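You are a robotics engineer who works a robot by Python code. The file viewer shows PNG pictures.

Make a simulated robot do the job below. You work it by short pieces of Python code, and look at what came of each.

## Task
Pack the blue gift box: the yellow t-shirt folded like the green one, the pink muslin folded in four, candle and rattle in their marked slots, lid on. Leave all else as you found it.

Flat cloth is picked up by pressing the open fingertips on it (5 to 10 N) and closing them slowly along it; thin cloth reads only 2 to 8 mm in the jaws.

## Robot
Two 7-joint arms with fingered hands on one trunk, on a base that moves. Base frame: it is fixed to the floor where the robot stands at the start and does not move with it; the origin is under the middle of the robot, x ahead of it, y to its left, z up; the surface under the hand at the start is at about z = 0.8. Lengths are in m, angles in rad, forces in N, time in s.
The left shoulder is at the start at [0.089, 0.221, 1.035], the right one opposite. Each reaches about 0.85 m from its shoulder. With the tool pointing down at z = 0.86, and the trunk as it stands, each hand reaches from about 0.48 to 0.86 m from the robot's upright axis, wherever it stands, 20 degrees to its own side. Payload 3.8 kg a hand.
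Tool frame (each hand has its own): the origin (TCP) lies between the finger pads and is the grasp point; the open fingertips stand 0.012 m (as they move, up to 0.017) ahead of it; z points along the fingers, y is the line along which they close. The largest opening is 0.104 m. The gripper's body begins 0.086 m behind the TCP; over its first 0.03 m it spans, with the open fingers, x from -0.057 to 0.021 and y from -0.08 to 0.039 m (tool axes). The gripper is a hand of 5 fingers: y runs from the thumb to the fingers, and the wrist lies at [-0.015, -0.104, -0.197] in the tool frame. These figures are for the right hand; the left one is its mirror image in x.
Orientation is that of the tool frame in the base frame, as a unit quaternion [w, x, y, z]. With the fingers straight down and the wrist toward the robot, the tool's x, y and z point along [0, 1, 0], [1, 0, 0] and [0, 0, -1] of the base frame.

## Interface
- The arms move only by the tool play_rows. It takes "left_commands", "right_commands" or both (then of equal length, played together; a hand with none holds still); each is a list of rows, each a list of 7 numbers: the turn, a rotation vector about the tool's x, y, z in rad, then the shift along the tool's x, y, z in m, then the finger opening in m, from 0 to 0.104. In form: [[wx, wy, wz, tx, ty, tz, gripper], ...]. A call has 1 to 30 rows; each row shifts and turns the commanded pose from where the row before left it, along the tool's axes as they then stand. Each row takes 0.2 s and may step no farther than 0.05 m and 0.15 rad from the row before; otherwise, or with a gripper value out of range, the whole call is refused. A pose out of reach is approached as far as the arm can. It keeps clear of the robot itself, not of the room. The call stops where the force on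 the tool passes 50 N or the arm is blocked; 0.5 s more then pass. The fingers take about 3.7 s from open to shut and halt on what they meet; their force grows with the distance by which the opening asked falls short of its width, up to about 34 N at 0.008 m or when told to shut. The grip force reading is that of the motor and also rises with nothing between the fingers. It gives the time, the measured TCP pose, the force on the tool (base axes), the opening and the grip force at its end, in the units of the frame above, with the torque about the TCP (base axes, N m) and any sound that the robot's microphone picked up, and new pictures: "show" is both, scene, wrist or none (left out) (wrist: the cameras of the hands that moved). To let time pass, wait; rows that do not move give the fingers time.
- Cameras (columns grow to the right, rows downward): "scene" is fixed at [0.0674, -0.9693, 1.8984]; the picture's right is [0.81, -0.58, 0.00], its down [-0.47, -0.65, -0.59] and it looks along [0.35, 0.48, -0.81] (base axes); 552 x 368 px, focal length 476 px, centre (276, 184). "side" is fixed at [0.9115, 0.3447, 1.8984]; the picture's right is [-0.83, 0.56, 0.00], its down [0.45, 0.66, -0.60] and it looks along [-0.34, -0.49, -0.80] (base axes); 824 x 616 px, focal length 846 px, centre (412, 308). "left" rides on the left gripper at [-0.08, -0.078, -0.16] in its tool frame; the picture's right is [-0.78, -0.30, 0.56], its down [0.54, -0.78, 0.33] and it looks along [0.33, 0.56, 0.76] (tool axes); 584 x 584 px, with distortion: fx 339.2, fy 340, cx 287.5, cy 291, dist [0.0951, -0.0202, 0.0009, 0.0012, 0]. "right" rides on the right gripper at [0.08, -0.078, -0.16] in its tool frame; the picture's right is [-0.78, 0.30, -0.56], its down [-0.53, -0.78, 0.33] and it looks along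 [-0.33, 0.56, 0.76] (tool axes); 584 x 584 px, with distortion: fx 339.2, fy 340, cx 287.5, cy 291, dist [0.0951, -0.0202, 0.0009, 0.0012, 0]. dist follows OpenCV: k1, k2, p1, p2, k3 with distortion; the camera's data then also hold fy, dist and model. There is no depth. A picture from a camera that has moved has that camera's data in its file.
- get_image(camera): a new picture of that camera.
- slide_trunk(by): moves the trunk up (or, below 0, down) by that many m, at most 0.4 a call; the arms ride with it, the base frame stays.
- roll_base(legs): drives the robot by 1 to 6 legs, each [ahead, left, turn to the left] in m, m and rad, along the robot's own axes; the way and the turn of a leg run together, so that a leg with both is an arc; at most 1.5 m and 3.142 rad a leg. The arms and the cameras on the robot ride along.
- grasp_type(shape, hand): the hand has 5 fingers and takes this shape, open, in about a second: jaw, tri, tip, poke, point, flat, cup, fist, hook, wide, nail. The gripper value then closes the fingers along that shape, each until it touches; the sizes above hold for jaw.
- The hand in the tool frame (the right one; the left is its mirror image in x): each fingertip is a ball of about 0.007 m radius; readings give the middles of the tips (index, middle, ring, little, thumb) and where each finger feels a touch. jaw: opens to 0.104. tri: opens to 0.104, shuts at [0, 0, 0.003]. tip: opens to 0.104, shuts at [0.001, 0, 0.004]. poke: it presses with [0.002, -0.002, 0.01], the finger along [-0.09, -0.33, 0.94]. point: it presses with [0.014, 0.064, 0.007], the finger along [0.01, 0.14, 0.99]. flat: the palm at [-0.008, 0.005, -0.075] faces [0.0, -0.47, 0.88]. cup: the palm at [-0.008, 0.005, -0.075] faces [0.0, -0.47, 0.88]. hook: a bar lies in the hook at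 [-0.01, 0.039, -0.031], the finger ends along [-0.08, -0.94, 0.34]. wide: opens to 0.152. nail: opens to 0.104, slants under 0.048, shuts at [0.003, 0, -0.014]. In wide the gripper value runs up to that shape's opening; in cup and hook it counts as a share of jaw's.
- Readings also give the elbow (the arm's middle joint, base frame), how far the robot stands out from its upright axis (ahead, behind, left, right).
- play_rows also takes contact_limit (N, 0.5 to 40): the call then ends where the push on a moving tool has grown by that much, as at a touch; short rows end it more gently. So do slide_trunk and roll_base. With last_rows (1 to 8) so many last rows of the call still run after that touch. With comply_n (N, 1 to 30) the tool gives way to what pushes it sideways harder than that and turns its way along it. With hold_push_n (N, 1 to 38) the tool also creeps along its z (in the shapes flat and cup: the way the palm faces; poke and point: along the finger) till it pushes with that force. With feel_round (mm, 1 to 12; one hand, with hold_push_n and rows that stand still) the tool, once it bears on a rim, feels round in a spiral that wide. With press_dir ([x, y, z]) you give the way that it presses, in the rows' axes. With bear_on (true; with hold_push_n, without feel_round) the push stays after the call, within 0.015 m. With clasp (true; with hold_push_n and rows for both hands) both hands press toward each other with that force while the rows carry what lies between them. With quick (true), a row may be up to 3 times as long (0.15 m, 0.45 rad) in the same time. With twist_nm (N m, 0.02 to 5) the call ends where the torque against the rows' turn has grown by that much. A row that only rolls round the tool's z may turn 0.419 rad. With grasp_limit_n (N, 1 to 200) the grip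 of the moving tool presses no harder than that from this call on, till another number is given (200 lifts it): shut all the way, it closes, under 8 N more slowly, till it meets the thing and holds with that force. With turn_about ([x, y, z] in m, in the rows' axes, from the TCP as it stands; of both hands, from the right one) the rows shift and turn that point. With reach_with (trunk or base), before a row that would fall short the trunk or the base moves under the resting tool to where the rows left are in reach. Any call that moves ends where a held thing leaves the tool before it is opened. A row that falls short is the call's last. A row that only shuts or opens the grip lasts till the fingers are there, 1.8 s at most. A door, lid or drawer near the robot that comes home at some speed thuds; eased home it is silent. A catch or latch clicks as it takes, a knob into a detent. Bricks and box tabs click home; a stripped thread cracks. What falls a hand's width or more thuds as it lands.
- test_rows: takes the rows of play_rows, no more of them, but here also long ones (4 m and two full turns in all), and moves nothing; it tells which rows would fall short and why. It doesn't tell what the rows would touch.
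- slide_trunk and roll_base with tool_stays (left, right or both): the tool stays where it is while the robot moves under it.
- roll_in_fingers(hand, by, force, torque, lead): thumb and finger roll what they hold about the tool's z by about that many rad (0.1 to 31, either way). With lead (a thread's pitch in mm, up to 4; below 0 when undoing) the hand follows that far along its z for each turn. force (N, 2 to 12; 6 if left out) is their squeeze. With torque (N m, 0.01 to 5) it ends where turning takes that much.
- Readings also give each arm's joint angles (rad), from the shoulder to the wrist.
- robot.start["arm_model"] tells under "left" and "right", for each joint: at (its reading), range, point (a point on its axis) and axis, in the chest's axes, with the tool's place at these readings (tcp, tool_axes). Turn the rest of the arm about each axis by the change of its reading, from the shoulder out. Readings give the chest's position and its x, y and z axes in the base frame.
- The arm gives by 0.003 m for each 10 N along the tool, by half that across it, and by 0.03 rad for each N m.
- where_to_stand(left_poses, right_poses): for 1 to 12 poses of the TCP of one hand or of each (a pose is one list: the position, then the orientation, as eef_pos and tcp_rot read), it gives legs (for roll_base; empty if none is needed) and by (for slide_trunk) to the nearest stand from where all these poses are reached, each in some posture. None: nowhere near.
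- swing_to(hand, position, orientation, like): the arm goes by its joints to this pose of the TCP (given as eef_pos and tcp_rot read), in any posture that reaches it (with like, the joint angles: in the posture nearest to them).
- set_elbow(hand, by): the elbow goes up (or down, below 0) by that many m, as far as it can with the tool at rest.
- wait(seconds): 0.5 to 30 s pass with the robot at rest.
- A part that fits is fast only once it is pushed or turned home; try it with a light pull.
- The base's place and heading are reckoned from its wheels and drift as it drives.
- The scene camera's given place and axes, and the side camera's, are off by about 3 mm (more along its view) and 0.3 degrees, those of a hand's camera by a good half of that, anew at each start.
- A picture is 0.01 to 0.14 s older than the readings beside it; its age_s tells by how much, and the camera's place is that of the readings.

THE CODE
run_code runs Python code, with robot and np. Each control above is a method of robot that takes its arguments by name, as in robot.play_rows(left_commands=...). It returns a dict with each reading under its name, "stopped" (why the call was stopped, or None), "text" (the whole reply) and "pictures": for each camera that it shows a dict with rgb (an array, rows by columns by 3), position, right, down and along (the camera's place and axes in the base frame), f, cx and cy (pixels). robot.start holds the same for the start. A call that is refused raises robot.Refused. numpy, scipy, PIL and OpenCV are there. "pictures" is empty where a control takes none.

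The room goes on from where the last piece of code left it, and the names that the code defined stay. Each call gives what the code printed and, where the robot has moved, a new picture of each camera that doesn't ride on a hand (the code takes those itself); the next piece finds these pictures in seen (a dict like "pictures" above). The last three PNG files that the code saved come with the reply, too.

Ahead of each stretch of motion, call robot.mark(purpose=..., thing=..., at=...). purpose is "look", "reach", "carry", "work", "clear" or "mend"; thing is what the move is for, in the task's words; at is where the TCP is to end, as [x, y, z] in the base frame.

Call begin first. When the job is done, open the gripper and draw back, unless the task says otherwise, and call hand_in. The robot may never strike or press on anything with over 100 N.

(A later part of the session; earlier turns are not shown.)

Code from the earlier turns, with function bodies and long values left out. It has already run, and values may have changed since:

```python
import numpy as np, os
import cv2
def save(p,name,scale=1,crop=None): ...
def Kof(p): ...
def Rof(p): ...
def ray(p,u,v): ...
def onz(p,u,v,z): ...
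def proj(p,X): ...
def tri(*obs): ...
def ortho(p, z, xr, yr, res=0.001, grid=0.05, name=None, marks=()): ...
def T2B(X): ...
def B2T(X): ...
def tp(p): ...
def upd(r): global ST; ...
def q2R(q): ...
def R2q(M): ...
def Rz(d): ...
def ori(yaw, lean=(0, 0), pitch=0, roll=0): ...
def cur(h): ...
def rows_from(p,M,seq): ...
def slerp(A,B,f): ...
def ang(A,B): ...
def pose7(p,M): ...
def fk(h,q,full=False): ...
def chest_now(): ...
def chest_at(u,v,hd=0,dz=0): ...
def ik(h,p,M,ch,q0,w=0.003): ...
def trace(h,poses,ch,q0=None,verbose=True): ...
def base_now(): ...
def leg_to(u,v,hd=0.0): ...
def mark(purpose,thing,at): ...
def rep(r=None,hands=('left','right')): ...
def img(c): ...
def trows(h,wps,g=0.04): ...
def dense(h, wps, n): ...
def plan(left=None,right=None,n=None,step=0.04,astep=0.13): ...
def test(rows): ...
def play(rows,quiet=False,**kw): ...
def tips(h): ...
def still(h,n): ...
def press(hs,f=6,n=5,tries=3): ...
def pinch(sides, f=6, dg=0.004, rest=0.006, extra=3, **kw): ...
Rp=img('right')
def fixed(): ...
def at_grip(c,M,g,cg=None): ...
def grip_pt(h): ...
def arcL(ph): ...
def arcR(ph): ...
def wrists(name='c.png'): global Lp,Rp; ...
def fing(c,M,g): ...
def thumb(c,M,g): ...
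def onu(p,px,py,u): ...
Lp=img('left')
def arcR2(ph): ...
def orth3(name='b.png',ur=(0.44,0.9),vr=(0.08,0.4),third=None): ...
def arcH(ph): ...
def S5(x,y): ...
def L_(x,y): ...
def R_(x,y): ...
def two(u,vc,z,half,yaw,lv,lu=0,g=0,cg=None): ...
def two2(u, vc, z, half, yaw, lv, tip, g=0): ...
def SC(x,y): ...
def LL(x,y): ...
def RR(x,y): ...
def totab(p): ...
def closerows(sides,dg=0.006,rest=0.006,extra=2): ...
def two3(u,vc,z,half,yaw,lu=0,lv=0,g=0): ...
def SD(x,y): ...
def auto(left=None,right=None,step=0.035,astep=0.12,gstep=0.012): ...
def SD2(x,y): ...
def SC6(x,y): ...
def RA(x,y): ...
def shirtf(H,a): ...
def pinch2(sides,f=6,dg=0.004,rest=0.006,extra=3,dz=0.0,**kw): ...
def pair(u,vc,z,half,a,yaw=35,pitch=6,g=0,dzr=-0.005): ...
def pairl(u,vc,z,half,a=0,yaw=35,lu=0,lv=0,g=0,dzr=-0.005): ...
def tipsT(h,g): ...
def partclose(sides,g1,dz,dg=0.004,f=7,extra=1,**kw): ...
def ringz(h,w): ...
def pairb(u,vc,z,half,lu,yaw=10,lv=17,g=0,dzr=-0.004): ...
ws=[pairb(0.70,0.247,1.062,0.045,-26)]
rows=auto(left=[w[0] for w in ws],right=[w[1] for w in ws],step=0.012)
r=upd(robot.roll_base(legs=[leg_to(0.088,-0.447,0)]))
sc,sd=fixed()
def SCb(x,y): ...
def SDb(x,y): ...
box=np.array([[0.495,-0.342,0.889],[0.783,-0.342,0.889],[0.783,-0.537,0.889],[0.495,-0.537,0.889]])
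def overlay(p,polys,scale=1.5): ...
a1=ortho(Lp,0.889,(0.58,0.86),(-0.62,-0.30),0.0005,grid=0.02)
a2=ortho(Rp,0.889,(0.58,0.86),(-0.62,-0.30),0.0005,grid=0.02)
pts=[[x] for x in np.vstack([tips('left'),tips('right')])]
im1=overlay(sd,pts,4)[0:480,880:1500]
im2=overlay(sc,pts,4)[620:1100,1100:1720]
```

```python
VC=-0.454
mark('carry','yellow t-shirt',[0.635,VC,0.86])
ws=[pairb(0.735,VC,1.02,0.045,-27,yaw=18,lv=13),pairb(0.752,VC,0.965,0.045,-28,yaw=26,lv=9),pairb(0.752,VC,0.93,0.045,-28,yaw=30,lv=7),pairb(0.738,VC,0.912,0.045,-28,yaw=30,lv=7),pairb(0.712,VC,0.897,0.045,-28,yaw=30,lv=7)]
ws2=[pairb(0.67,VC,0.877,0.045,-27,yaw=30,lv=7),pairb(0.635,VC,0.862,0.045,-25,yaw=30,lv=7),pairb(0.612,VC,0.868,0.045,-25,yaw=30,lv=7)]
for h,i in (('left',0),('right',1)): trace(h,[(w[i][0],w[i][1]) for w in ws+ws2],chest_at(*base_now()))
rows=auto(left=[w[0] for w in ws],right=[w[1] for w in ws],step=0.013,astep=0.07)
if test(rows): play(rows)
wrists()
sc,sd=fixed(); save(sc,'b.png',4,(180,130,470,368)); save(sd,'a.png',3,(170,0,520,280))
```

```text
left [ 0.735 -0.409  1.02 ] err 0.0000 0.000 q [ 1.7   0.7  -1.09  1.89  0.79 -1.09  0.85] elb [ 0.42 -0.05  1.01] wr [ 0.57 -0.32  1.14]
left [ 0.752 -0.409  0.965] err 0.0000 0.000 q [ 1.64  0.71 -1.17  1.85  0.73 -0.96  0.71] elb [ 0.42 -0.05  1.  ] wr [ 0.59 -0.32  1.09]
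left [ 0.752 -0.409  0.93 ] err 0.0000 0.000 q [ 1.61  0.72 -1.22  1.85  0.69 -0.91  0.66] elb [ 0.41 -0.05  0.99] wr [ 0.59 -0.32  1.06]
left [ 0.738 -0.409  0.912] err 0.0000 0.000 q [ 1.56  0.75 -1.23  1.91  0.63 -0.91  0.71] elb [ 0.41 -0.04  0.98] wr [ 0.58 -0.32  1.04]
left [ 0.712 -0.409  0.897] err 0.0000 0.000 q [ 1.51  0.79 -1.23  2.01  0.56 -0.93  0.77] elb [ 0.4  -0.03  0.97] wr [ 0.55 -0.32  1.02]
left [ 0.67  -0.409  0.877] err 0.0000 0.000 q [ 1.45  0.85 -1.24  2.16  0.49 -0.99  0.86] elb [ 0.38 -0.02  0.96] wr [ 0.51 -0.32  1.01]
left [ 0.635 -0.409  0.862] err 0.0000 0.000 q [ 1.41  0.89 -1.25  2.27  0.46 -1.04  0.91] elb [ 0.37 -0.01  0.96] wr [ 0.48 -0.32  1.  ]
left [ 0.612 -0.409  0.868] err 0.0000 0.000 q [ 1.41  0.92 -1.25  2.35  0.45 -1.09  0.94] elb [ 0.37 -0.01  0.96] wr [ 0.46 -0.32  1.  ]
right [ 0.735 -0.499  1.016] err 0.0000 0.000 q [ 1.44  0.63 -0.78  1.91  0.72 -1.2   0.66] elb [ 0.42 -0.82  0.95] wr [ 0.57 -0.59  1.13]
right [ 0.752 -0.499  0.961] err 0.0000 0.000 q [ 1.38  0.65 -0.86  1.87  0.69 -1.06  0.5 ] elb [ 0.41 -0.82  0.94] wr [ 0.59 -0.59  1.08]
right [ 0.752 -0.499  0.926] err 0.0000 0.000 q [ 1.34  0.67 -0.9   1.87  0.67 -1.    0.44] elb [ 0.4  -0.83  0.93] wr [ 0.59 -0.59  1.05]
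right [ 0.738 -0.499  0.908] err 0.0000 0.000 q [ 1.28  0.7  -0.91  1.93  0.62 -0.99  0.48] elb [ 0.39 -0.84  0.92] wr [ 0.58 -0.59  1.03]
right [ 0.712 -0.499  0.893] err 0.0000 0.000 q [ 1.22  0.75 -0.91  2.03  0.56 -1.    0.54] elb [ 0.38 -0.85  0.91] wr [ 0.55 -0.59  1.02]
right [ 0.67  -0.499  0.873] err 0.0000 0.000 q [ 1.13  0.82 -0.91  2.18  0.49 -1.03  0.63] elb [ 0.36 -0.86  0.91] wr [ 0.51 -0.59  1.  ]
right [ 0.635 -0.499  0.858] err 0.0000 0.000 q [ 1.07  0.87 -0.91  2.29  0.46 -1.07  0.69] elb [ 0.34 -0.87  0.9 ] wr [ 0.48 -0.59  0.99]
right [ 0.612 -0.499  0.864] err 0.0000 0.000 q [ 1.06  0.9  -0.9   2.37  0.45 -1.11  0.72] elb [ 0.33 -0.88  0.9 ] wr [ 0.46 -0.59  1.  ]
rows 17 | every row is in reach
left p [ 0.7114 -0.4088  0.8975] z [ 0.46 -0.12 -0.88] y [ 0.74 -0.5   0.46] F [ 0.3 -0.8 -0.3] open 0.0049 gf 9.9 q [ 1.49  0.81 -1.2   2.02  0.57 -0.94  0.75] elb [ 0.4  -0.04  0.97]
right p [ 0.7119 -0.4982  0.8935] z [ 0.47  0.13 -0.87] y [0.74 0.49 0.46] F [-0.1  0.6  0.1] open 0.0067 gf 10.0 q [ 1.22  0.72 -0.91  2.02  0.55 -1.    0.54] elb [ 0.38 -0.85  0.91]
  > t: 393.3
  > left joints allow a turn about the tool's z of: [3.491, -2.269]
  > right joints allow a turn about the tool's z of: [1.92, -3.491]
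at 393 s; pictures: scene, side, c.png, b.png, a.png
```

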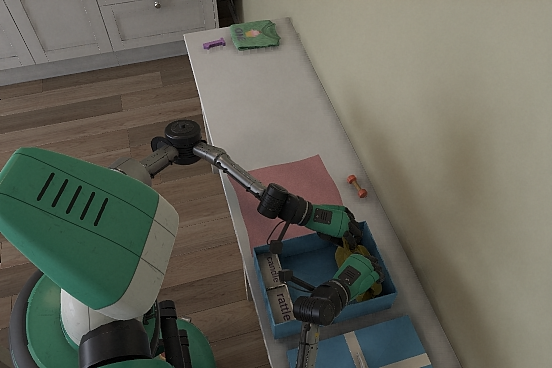

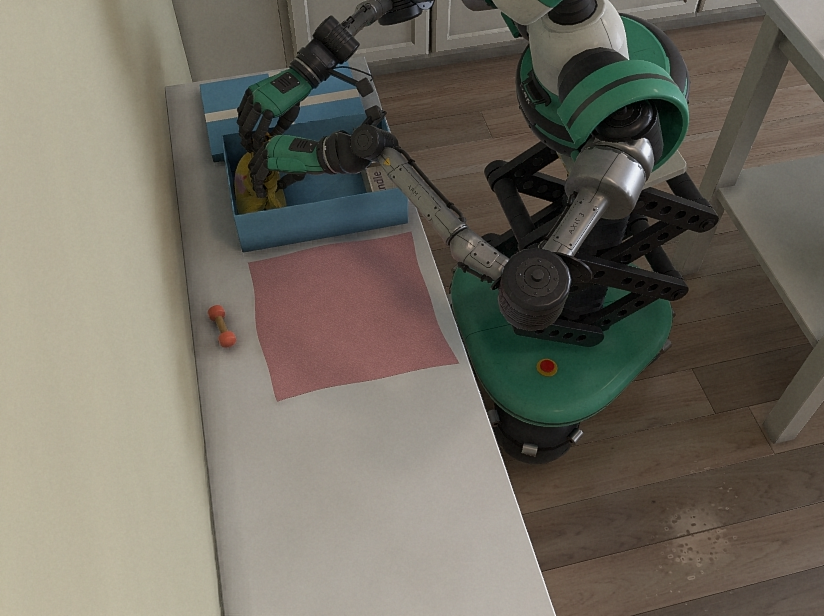

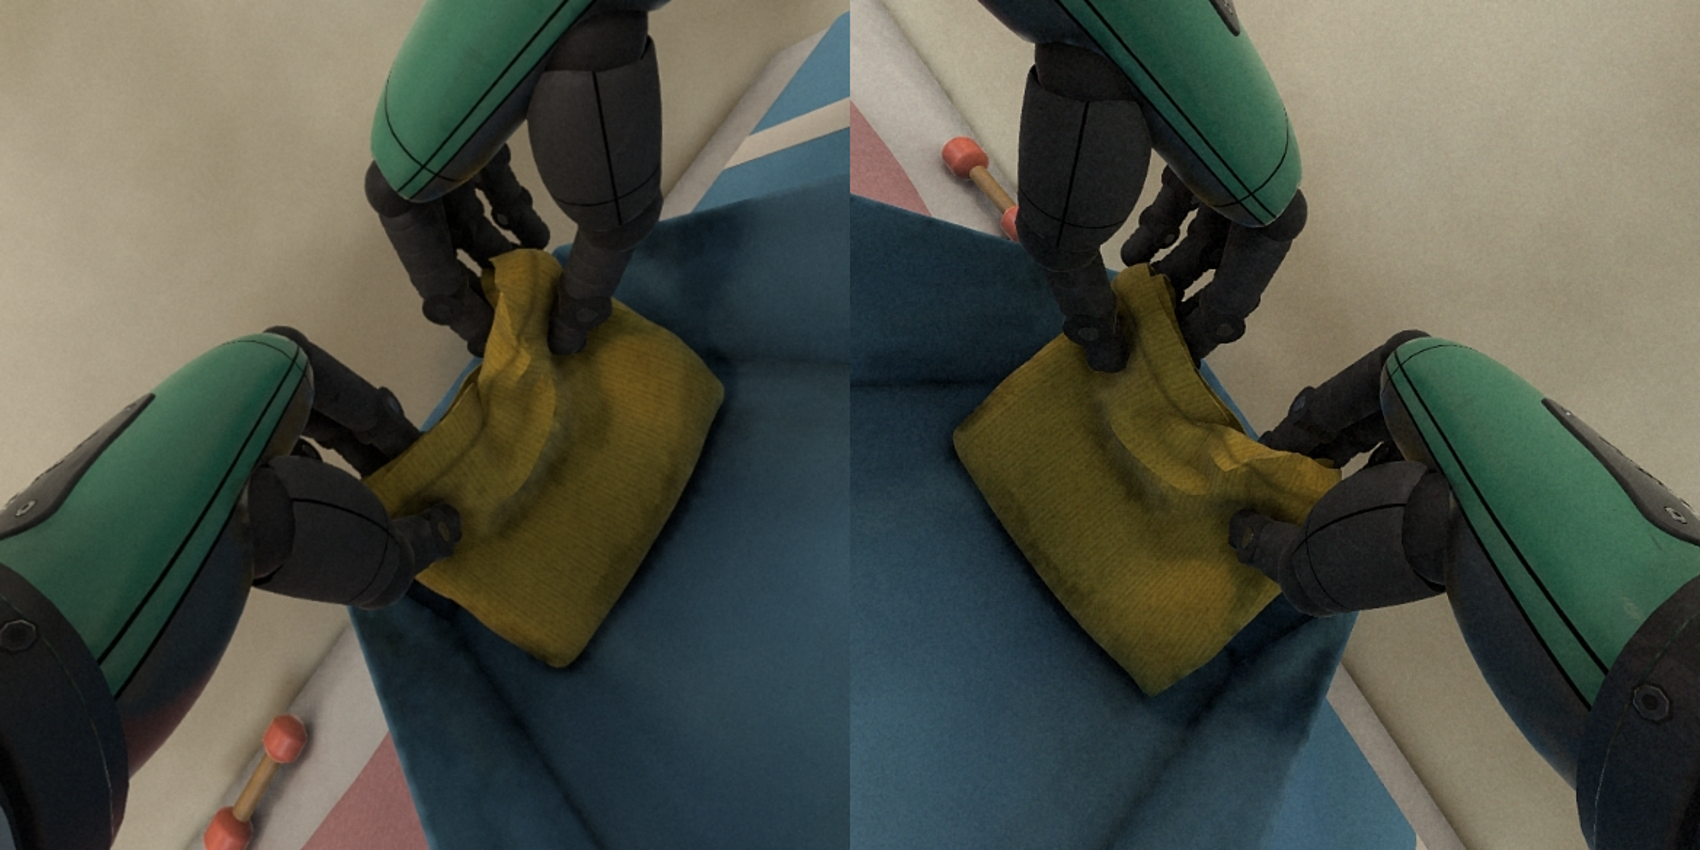

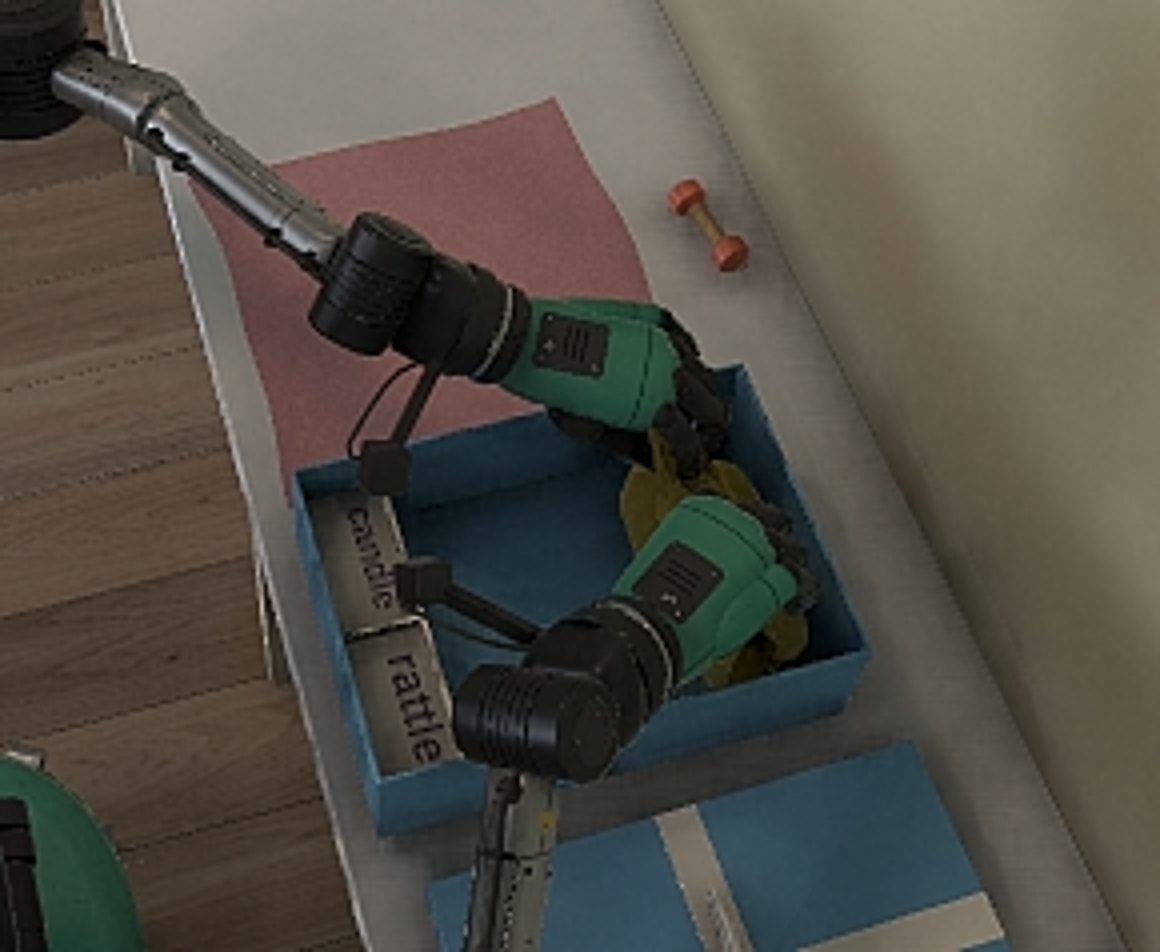

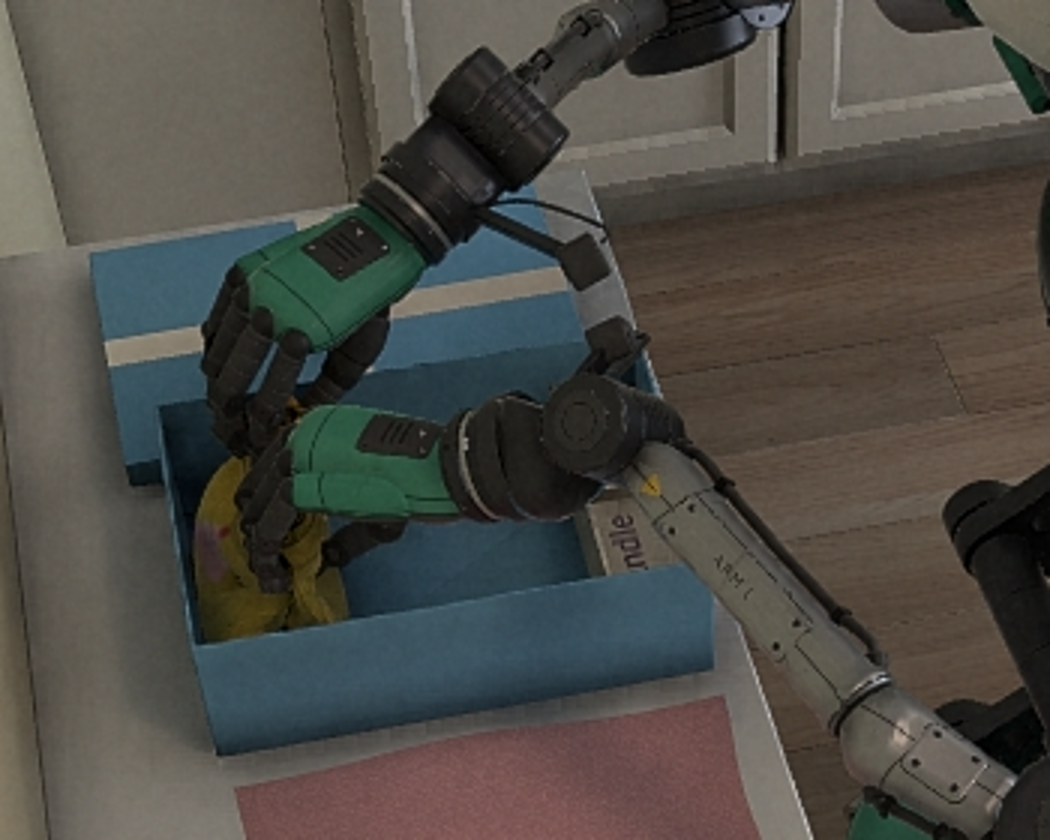

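```python
print('botL',tri(LL(566,666),RR(953,437)),'botR',tri(LL(722,390),RR(1152,694)))
print('bulge',onz(*SDb(197,590),0.84).round(3),onz(*SCb(806,630),0.84).round(3))
a1=ortho(Lp,0.805,(0.54,0.82),(-0.60,-0.32),0.0005,grid=0.02)
a2=ortho(Rp,0.80,(0.54,0.82),(-0.60,-0.32),0.0005,grid=0.02)
save(np.hstack([a1,a2]),'a.png')
print('rim FL',onz(*LL(350,610),0.889).round(4),'FR',onz(*RR(1358,615),0.889).round(4))
save(np.hstack([cv2.resize(sd['rgb'][130:230,215:315].astype(np.uint8),None,fx=8,fy=8,interpolation=cv2.INTER_CUBIC),cv2.resize(sc['rgb'][215:315,310:410].astype(np.uint8),None,fx=8,fy=8,interpolation=cv2.INTER_CUBIC)]).astype(float).__mul__(1.7).clip(0,255),'b.png')
```

```text
botL (array([ 0.7073, -0.3896,  0.797 ]), [0.003, 0.003]) botR (array([ 0.7078, -0.5318,  0.8095]), [0.0039, 0.0039])
bulge [ 0.782 -0.436  0.84 ] [ 0.766 -0.499  0.84 ]
rim FL [ 0.7343 -0.3562  0.889 ] FR [ 0.739  -0.5579  0.889 ]
at 393 s; pictures: a.png, b.png
```

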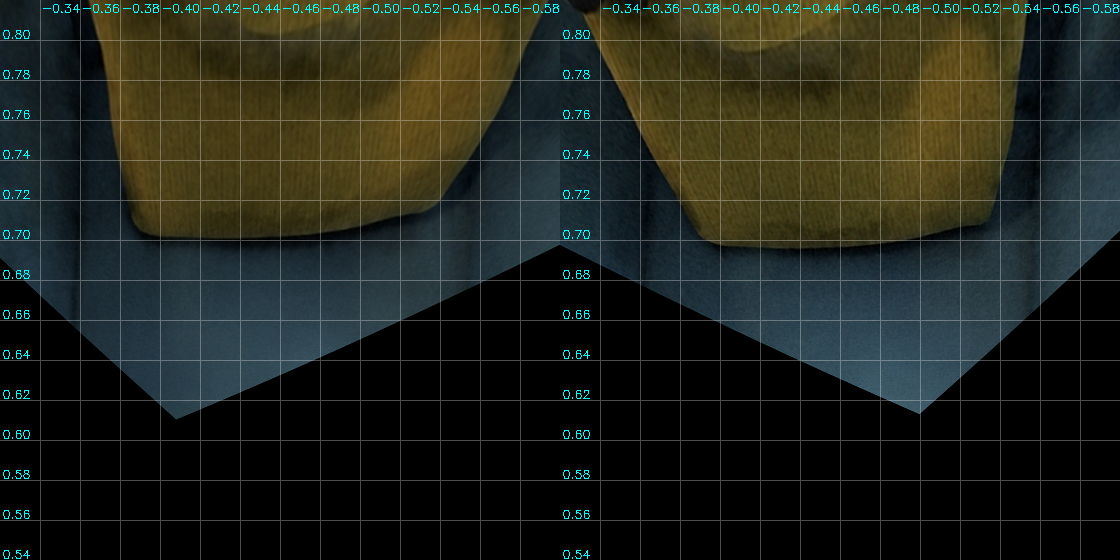

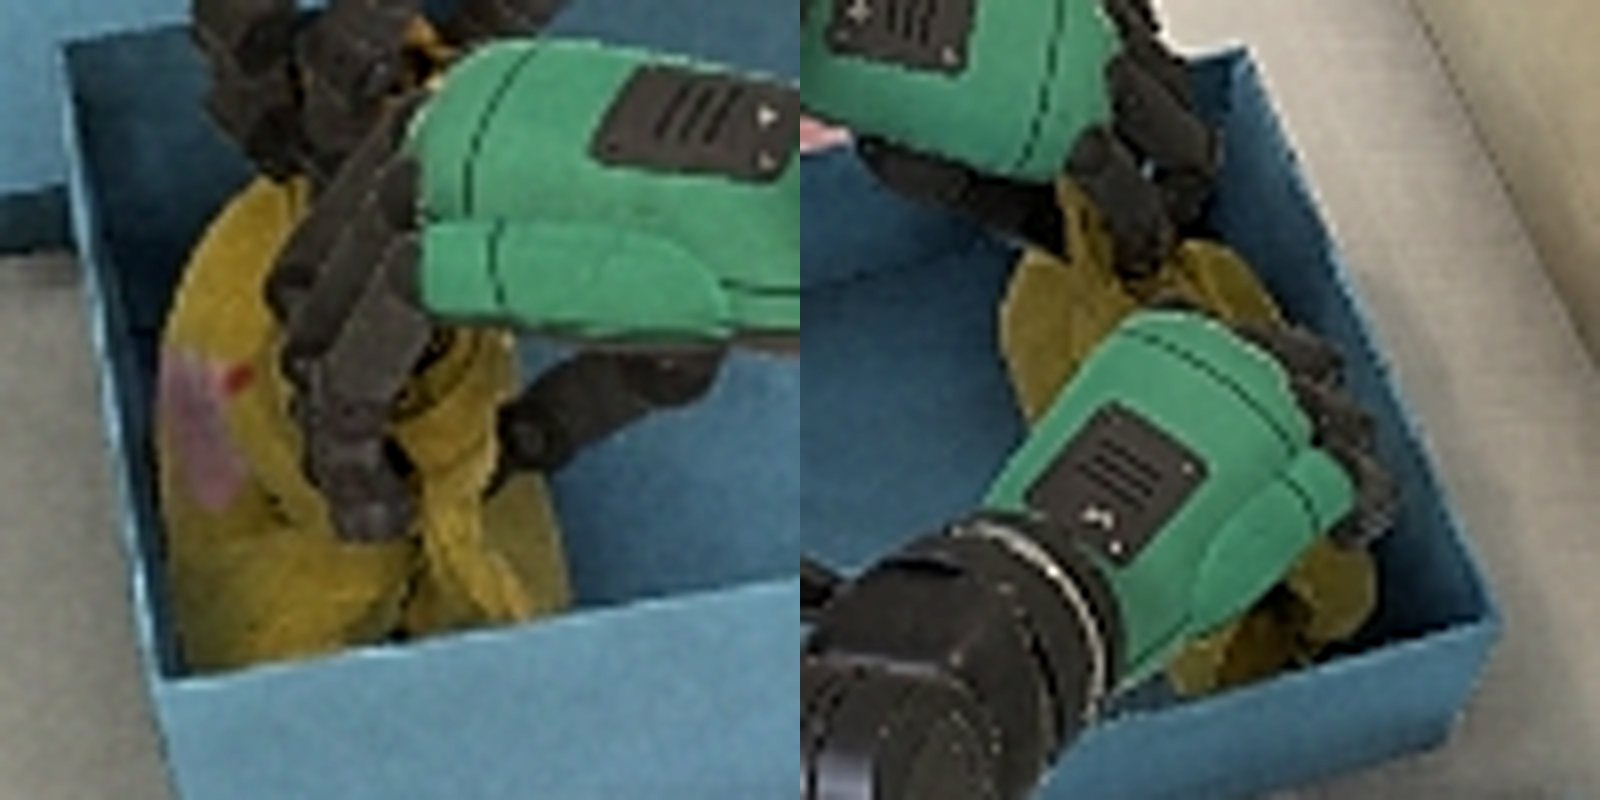

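```python
mark('mend','yellow t-shirt (lay flat over the far rim)',[0.72,VC,0.93])
P=lambda u,z,lu=-30: pairb(u,VC,z,0.045,lu,yaw=30,lv=7)
ws=[P(0.725,0.95),P(0.745,1.025),P(0.78,1.048),P(0.815,1.04),P(0.818,1.0),P(0.80,0.98),P(0.765,0.962)]
for h,i in (('left',0),('right',1)): trace(h,[(w[i][0],w[i][1]) for w in ws[3:5]],chest_at(*base_now()))
rows=auto(left=[w[0] for w in ws],right=[w[1] for w in ws],step=0.016,astep=0.07)
if test(rows): play(rows)
wrists()
def boxpics():
    global sc,sd
    sc,sd=fixed()
    save(np.hstack([cv2.resize(sd['rgb'][70:260,190:420].astype(np.uint8),None,fx=4,fy=4,interpolation=cv2.INTER_CUBIC),cv2.resize(sc['rgb'][190:342,240:420].astype(np.uint8),None,fx=5,fy=5,interpolation=cv2.INTER_CUBIC)]).astype(float).__mul__(1.5).clip(0,255),'b.png')
boxpics()
```

```text
left [ 0.815 -0.409  1.04 ] err 0.0000 0.000 q [ 1.79  0.54 -1.12  1.5   0.92 -0.95  0.38] elb [ 0.45 -0.1   1.03] wr [ 0.65 -0.32  1.16]
left [ 0.818 -0.409  1.   ] err 0.0000 0.000 q [ 1.72  0.56 -1.14  1.53  0.86 -0.89  0.42] elb [ 0.44 -0.09  1.01] wr [ 0.65 -0.32  1.12]
right [ 0.815 -0.499  1.036] err 0.0000 0.000 q [ 1.6   0.49 -0.85  1.52  0.83 -1.06  0.23] elb [ 0.45 -0.78  0.99] wr [ 0.65 -0.59  1.16]
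right [ 0.818 -0.499  0.996] err 0.0000 0.000 q [ 1.52  0.51 -0.87  1.55  0.79 -0.99  0.25] elb [ 0.44 -0.79  0.97] wr [ 0.65 -0.59  1.12]
rows 20 | every row is in reach
left p [ 0.765  -0.4092  0.9609] z [ 0.5  -0.12 -0.86] y [ 0.72 -0.5   0.49] F [ 0.4 -0.9 -0.5] open 0.0049 gf 9.9 q [ 1.62  0.71 -1.17  1.81  0.72 -0.91  0.6 ] elb [ 0.42 -0.06  0.99]
right p [ 0.7652 -0.4986  0.957 ] z [ 0.49  0.12 -0.86] y [0.72 0.5  0.48] F [-0.2  1.   0.1] open 0.0067 gf 10.2 q [ 1.4   0.61 -0.88  1.8   0.69 -1.01  0.39] elb [ 0.41 -0.82  0.94]
  > t: 397.9
  > left joints allow a turn about the tool's z of: [2.967, -2.793]
  > right joints allow a turn about the tool's z of: [2.094, -2.967]
at 399 s; pictures: scene, side, c.png, b.png
```

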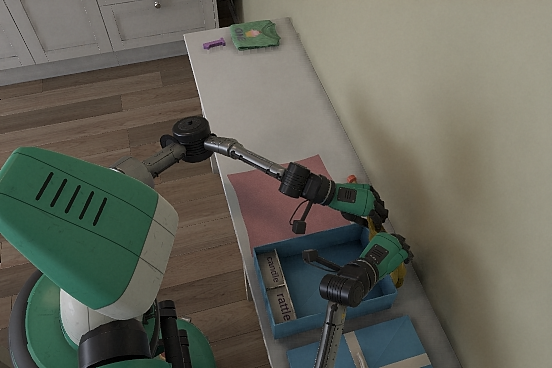

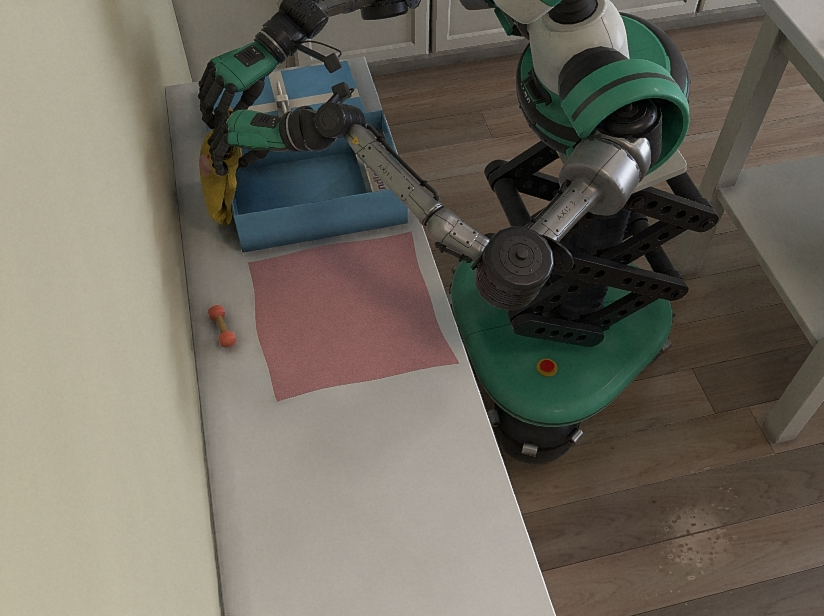

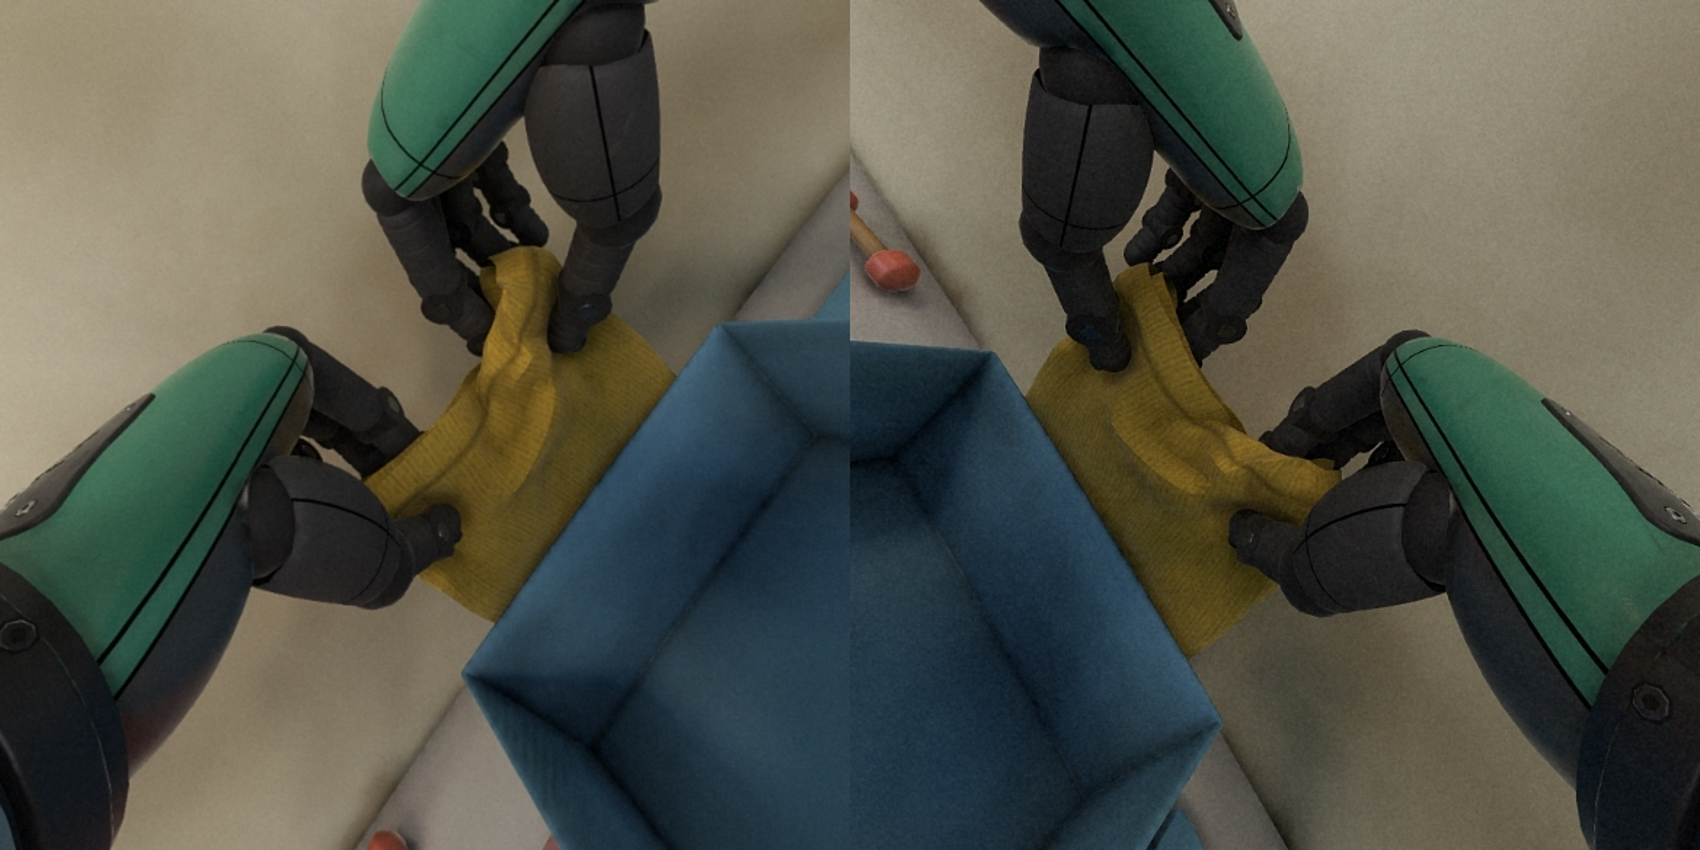

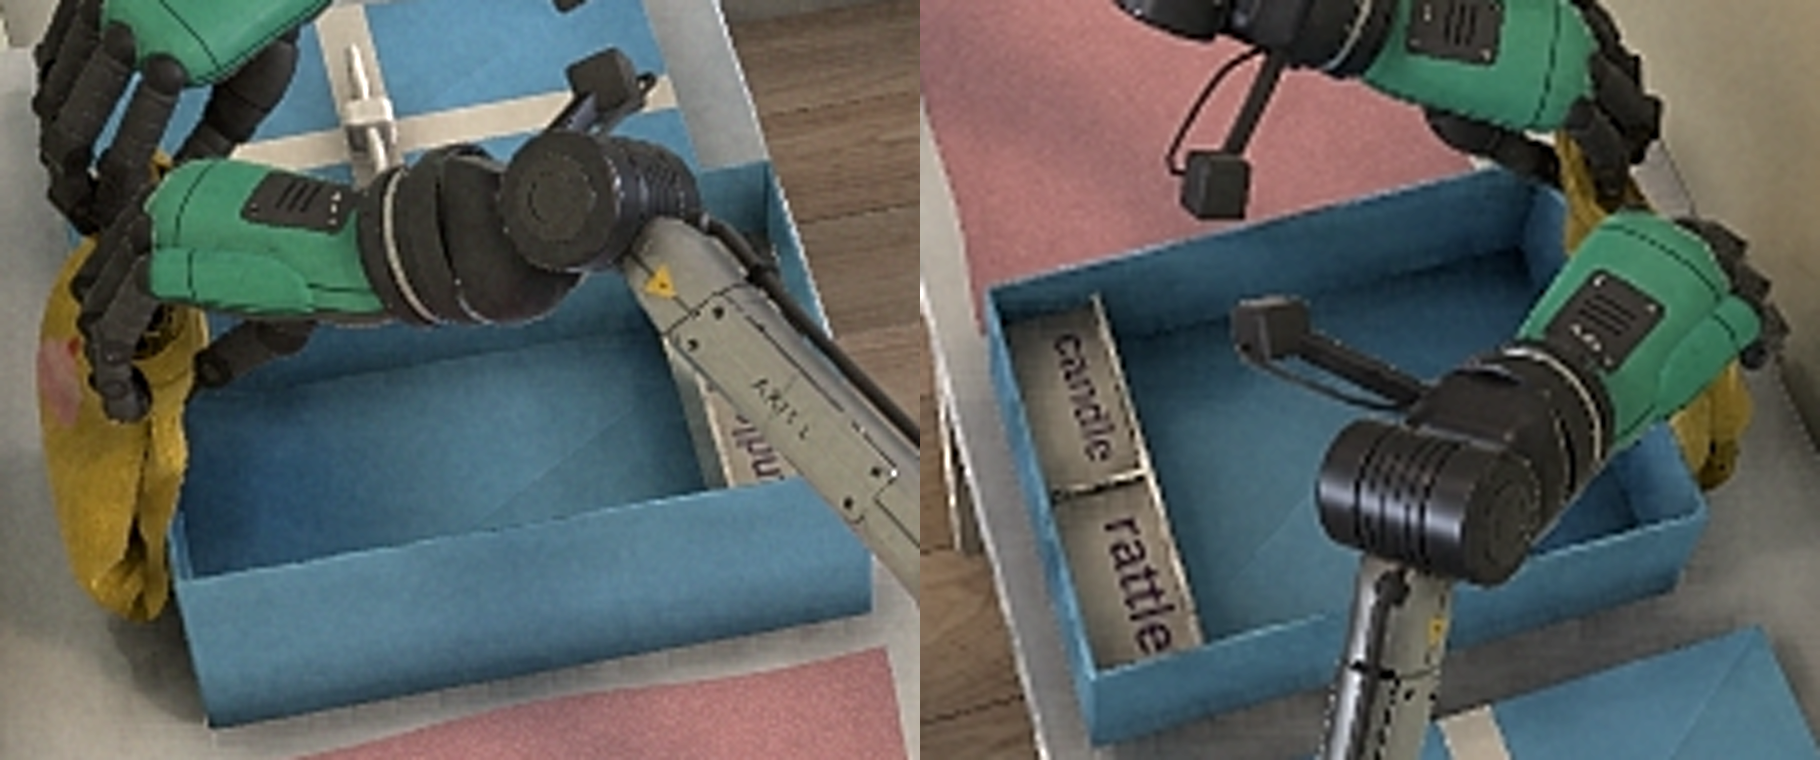

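```python
FL=tri(LL(464,676),RR(990,352)); FR=tri(LL(722,324),RR(1220,722)); print(FL,FR)
print(onz(*LL(464,676),0.889).round(4),onz(*RR(990,352),0.889).round(4),onz(*LL(722,324),0.889).round(4),onz(*RR(1220,722),0.889).round(4))
print('floor',tri(LL(594,747),RR(893,460)),tri(LL(816,437),RR(1085,788)))
mark('carry','yellow t-shirt',[0.64,VC,0.865])
ws=[P(0.735,0.935),P(0.705,0.905),P(0.678,0.88),P(0.660,0.868,-29)]
rows=auto(left=[w[0] for w in ws],right=[w[1] for w in ws],step=0.012,astep=0.07)
if abs((FL[0][1]+FR[0][1])/2+0.457)<0.006 and test(rows): play(rows)
wrists(); boxpics()
```

```text
(array([ 0.7942, -0.3553,  0.8768]), [0.0041, 0.0041]) (array([ 0.7738, -0.56  ,  0.8868]), [0.0041, 0.0041])
[ 0.7856 -0.3584  0.889 ] [ 0.7735 -0.3676  0.889 ] [ 0.7774 -0.5603  0.889 ] [ 0.7652 -0.558   0.889 ]
floor (array([ 0.7926, -0.3597,  0.7853]), [0.0045, 0.0045]) (array([ 0.7719, -0.5552,  0.8031]), [0.0033, 0.0033])
rows 12 | every row is in reach
left p [ 0.6598 -0.4082  0.8693] z [ 0.48 -0.12 -0.87] y [ 0.73 -0.5   0.47] F [ 0.6 -0.6 -0.4] open 0.0049 gf 10.1 q [ 1.38  0.89 -1.22  2.22  0.4  -0.98  0.88] elb [ 0.37 -0.02  0.95]
right p [ 0.66   -0.4988  0.8646] z [ 0.48  0.12 -0.87] y [0.73 0.49 0.47] F [-0.3  0.8  0.3] open 0.0067 gf 10.1 q [ 1.08  0.8  -0.92  2.22  0.4  -1.02  0.65] elb [ 0.35 -0.86  0.89]
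  > t: 402.1
  > left joints allow a turn about the tool's z of: [3.84, -1.222]
  > right joints allow a turn about the tool's z of: [1.92, -3.84]
at 402 s; pictures: scene, side, c.png, b.png
```

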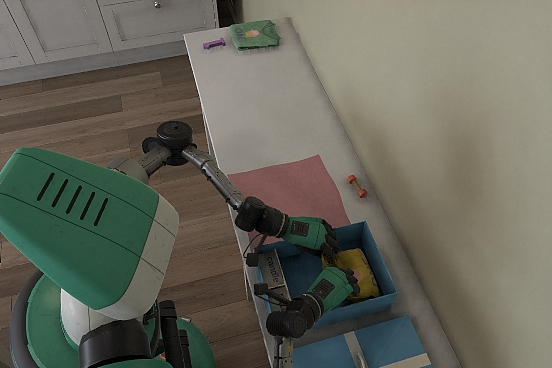

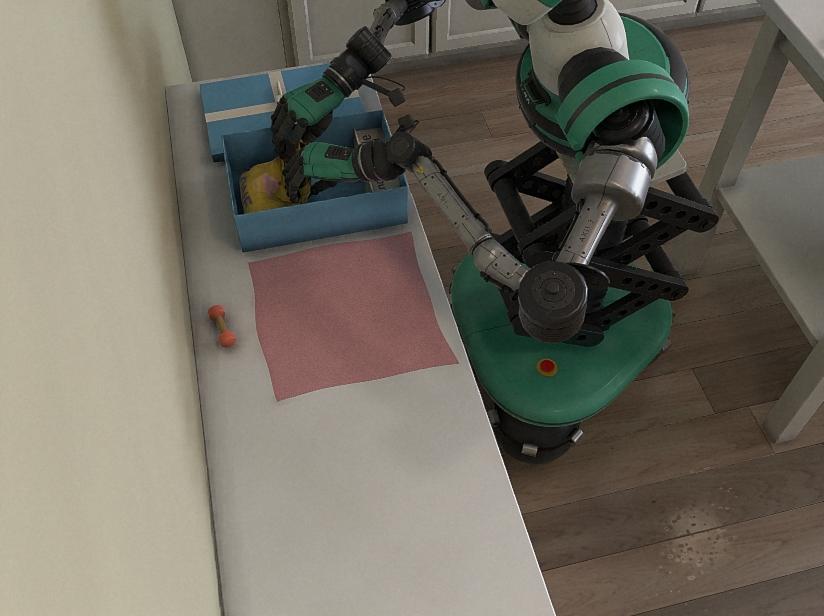

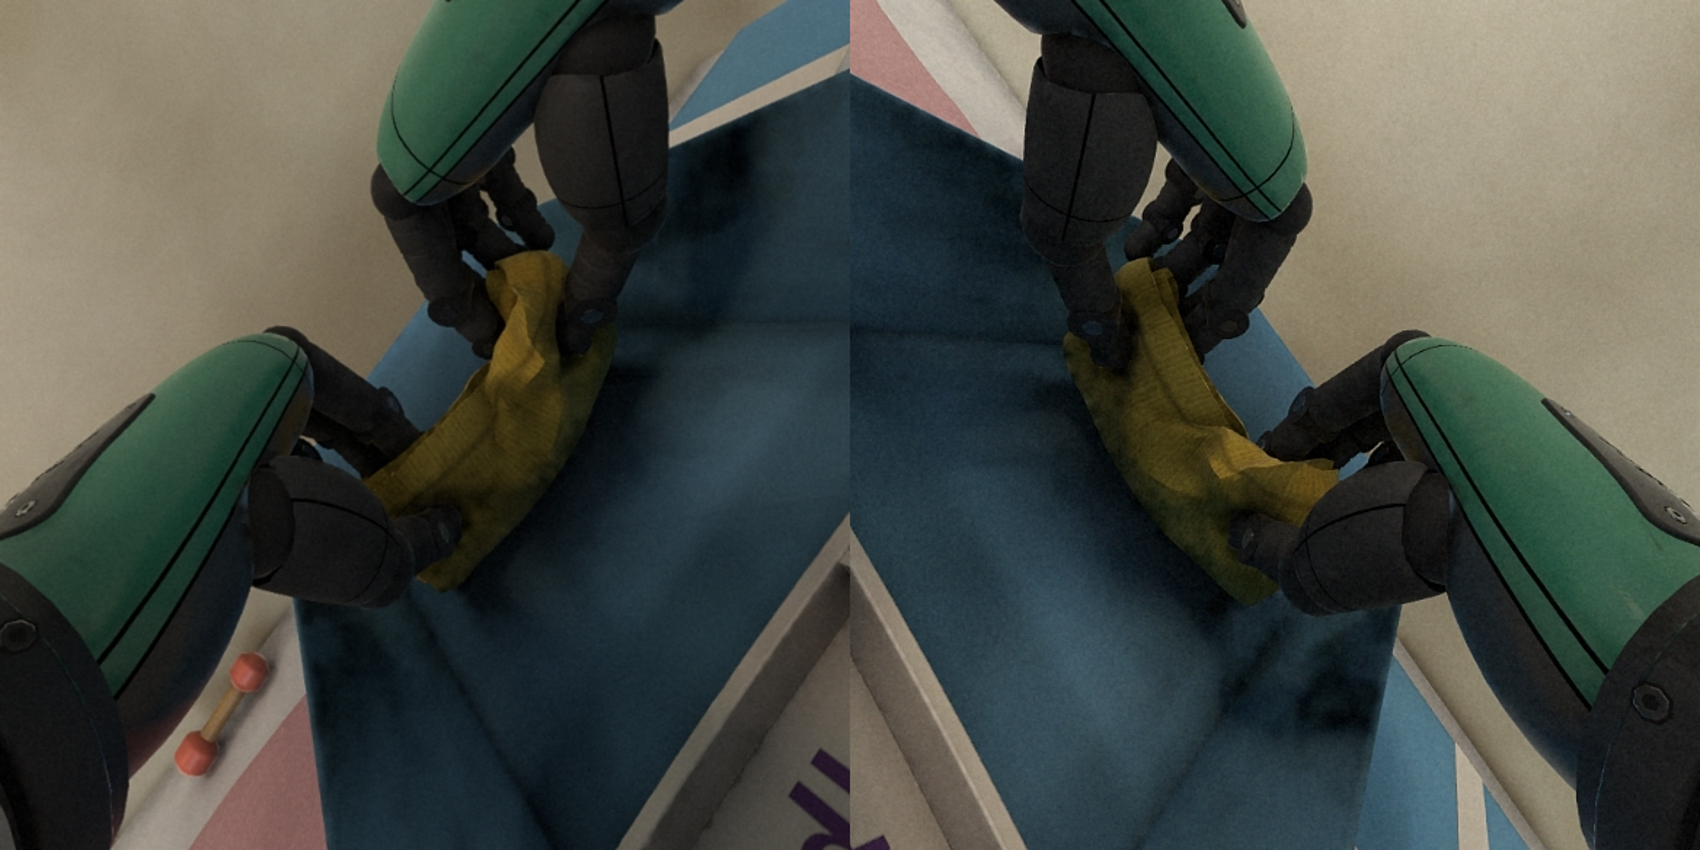

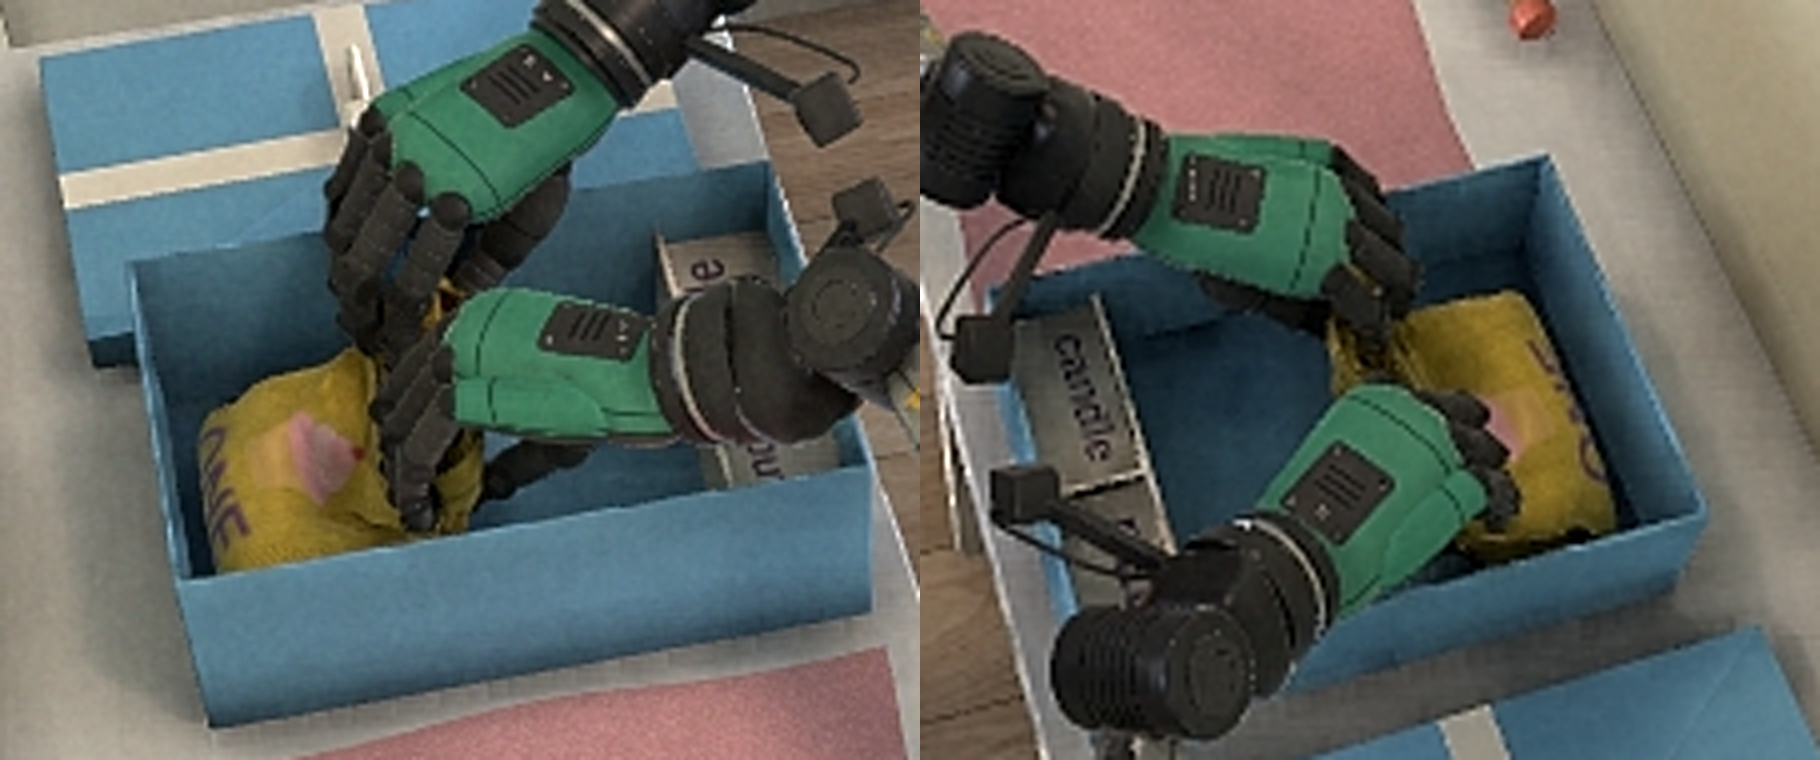

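```python
VC=-0.457
Pg=lambda u,z,lu,g: pairb(u,VC,z,0.044,lu,yaw=30,lv=7,g=g)
ws=[Pg(0.636,0.863,-27,0),Pg(0.630,0.864,-26,0.03),Pg(0.618,0.868,-25,0.034)]
rows=auto(left=[w[0] for w in ws],right=[w[1] for w in ws],step=0.006,astep=0.07,gstep=0.006)
if test(rows): r=play(rows,contact_limit=4); print(r['stopped'])
wrists(); boxpics()
```

```text
rows 12 | every row is in reach
left p [ 0.6179 -0.4131  0.8672] z [ 0.42 -0.12 -0.9 ] y [ 0.76 -0.5   0.42] F [ 0.1 -0.3 -0.3] open 0.0319 gf 0.0 q [ 1.37  0.91 -1.2   2.34  0.45 -1.09  0.91] elb [ 0.37 -0.01  0.95]
right p [ 0.6185 -0.5011  0.8643] z [ 0.42  0.13 -0.9 ] y [0.76 0.5  0.43] F [0.1 0.4 0.2] open 0.0316 gf 0.0 q [ 1.05  0.86 -0.89  2.34  0.46 -1.1   0.69] elb [ 0.33 -0.88  0.9 ]
  > t: 405.6
  > left joints allow a turn about the tool's z of: [4.014, -1.047]
  > right joints allow a turn about the tool's z of: [1.571, -3.84]
None
at 406 s; pictures: scene, side, c.png, b.png
```

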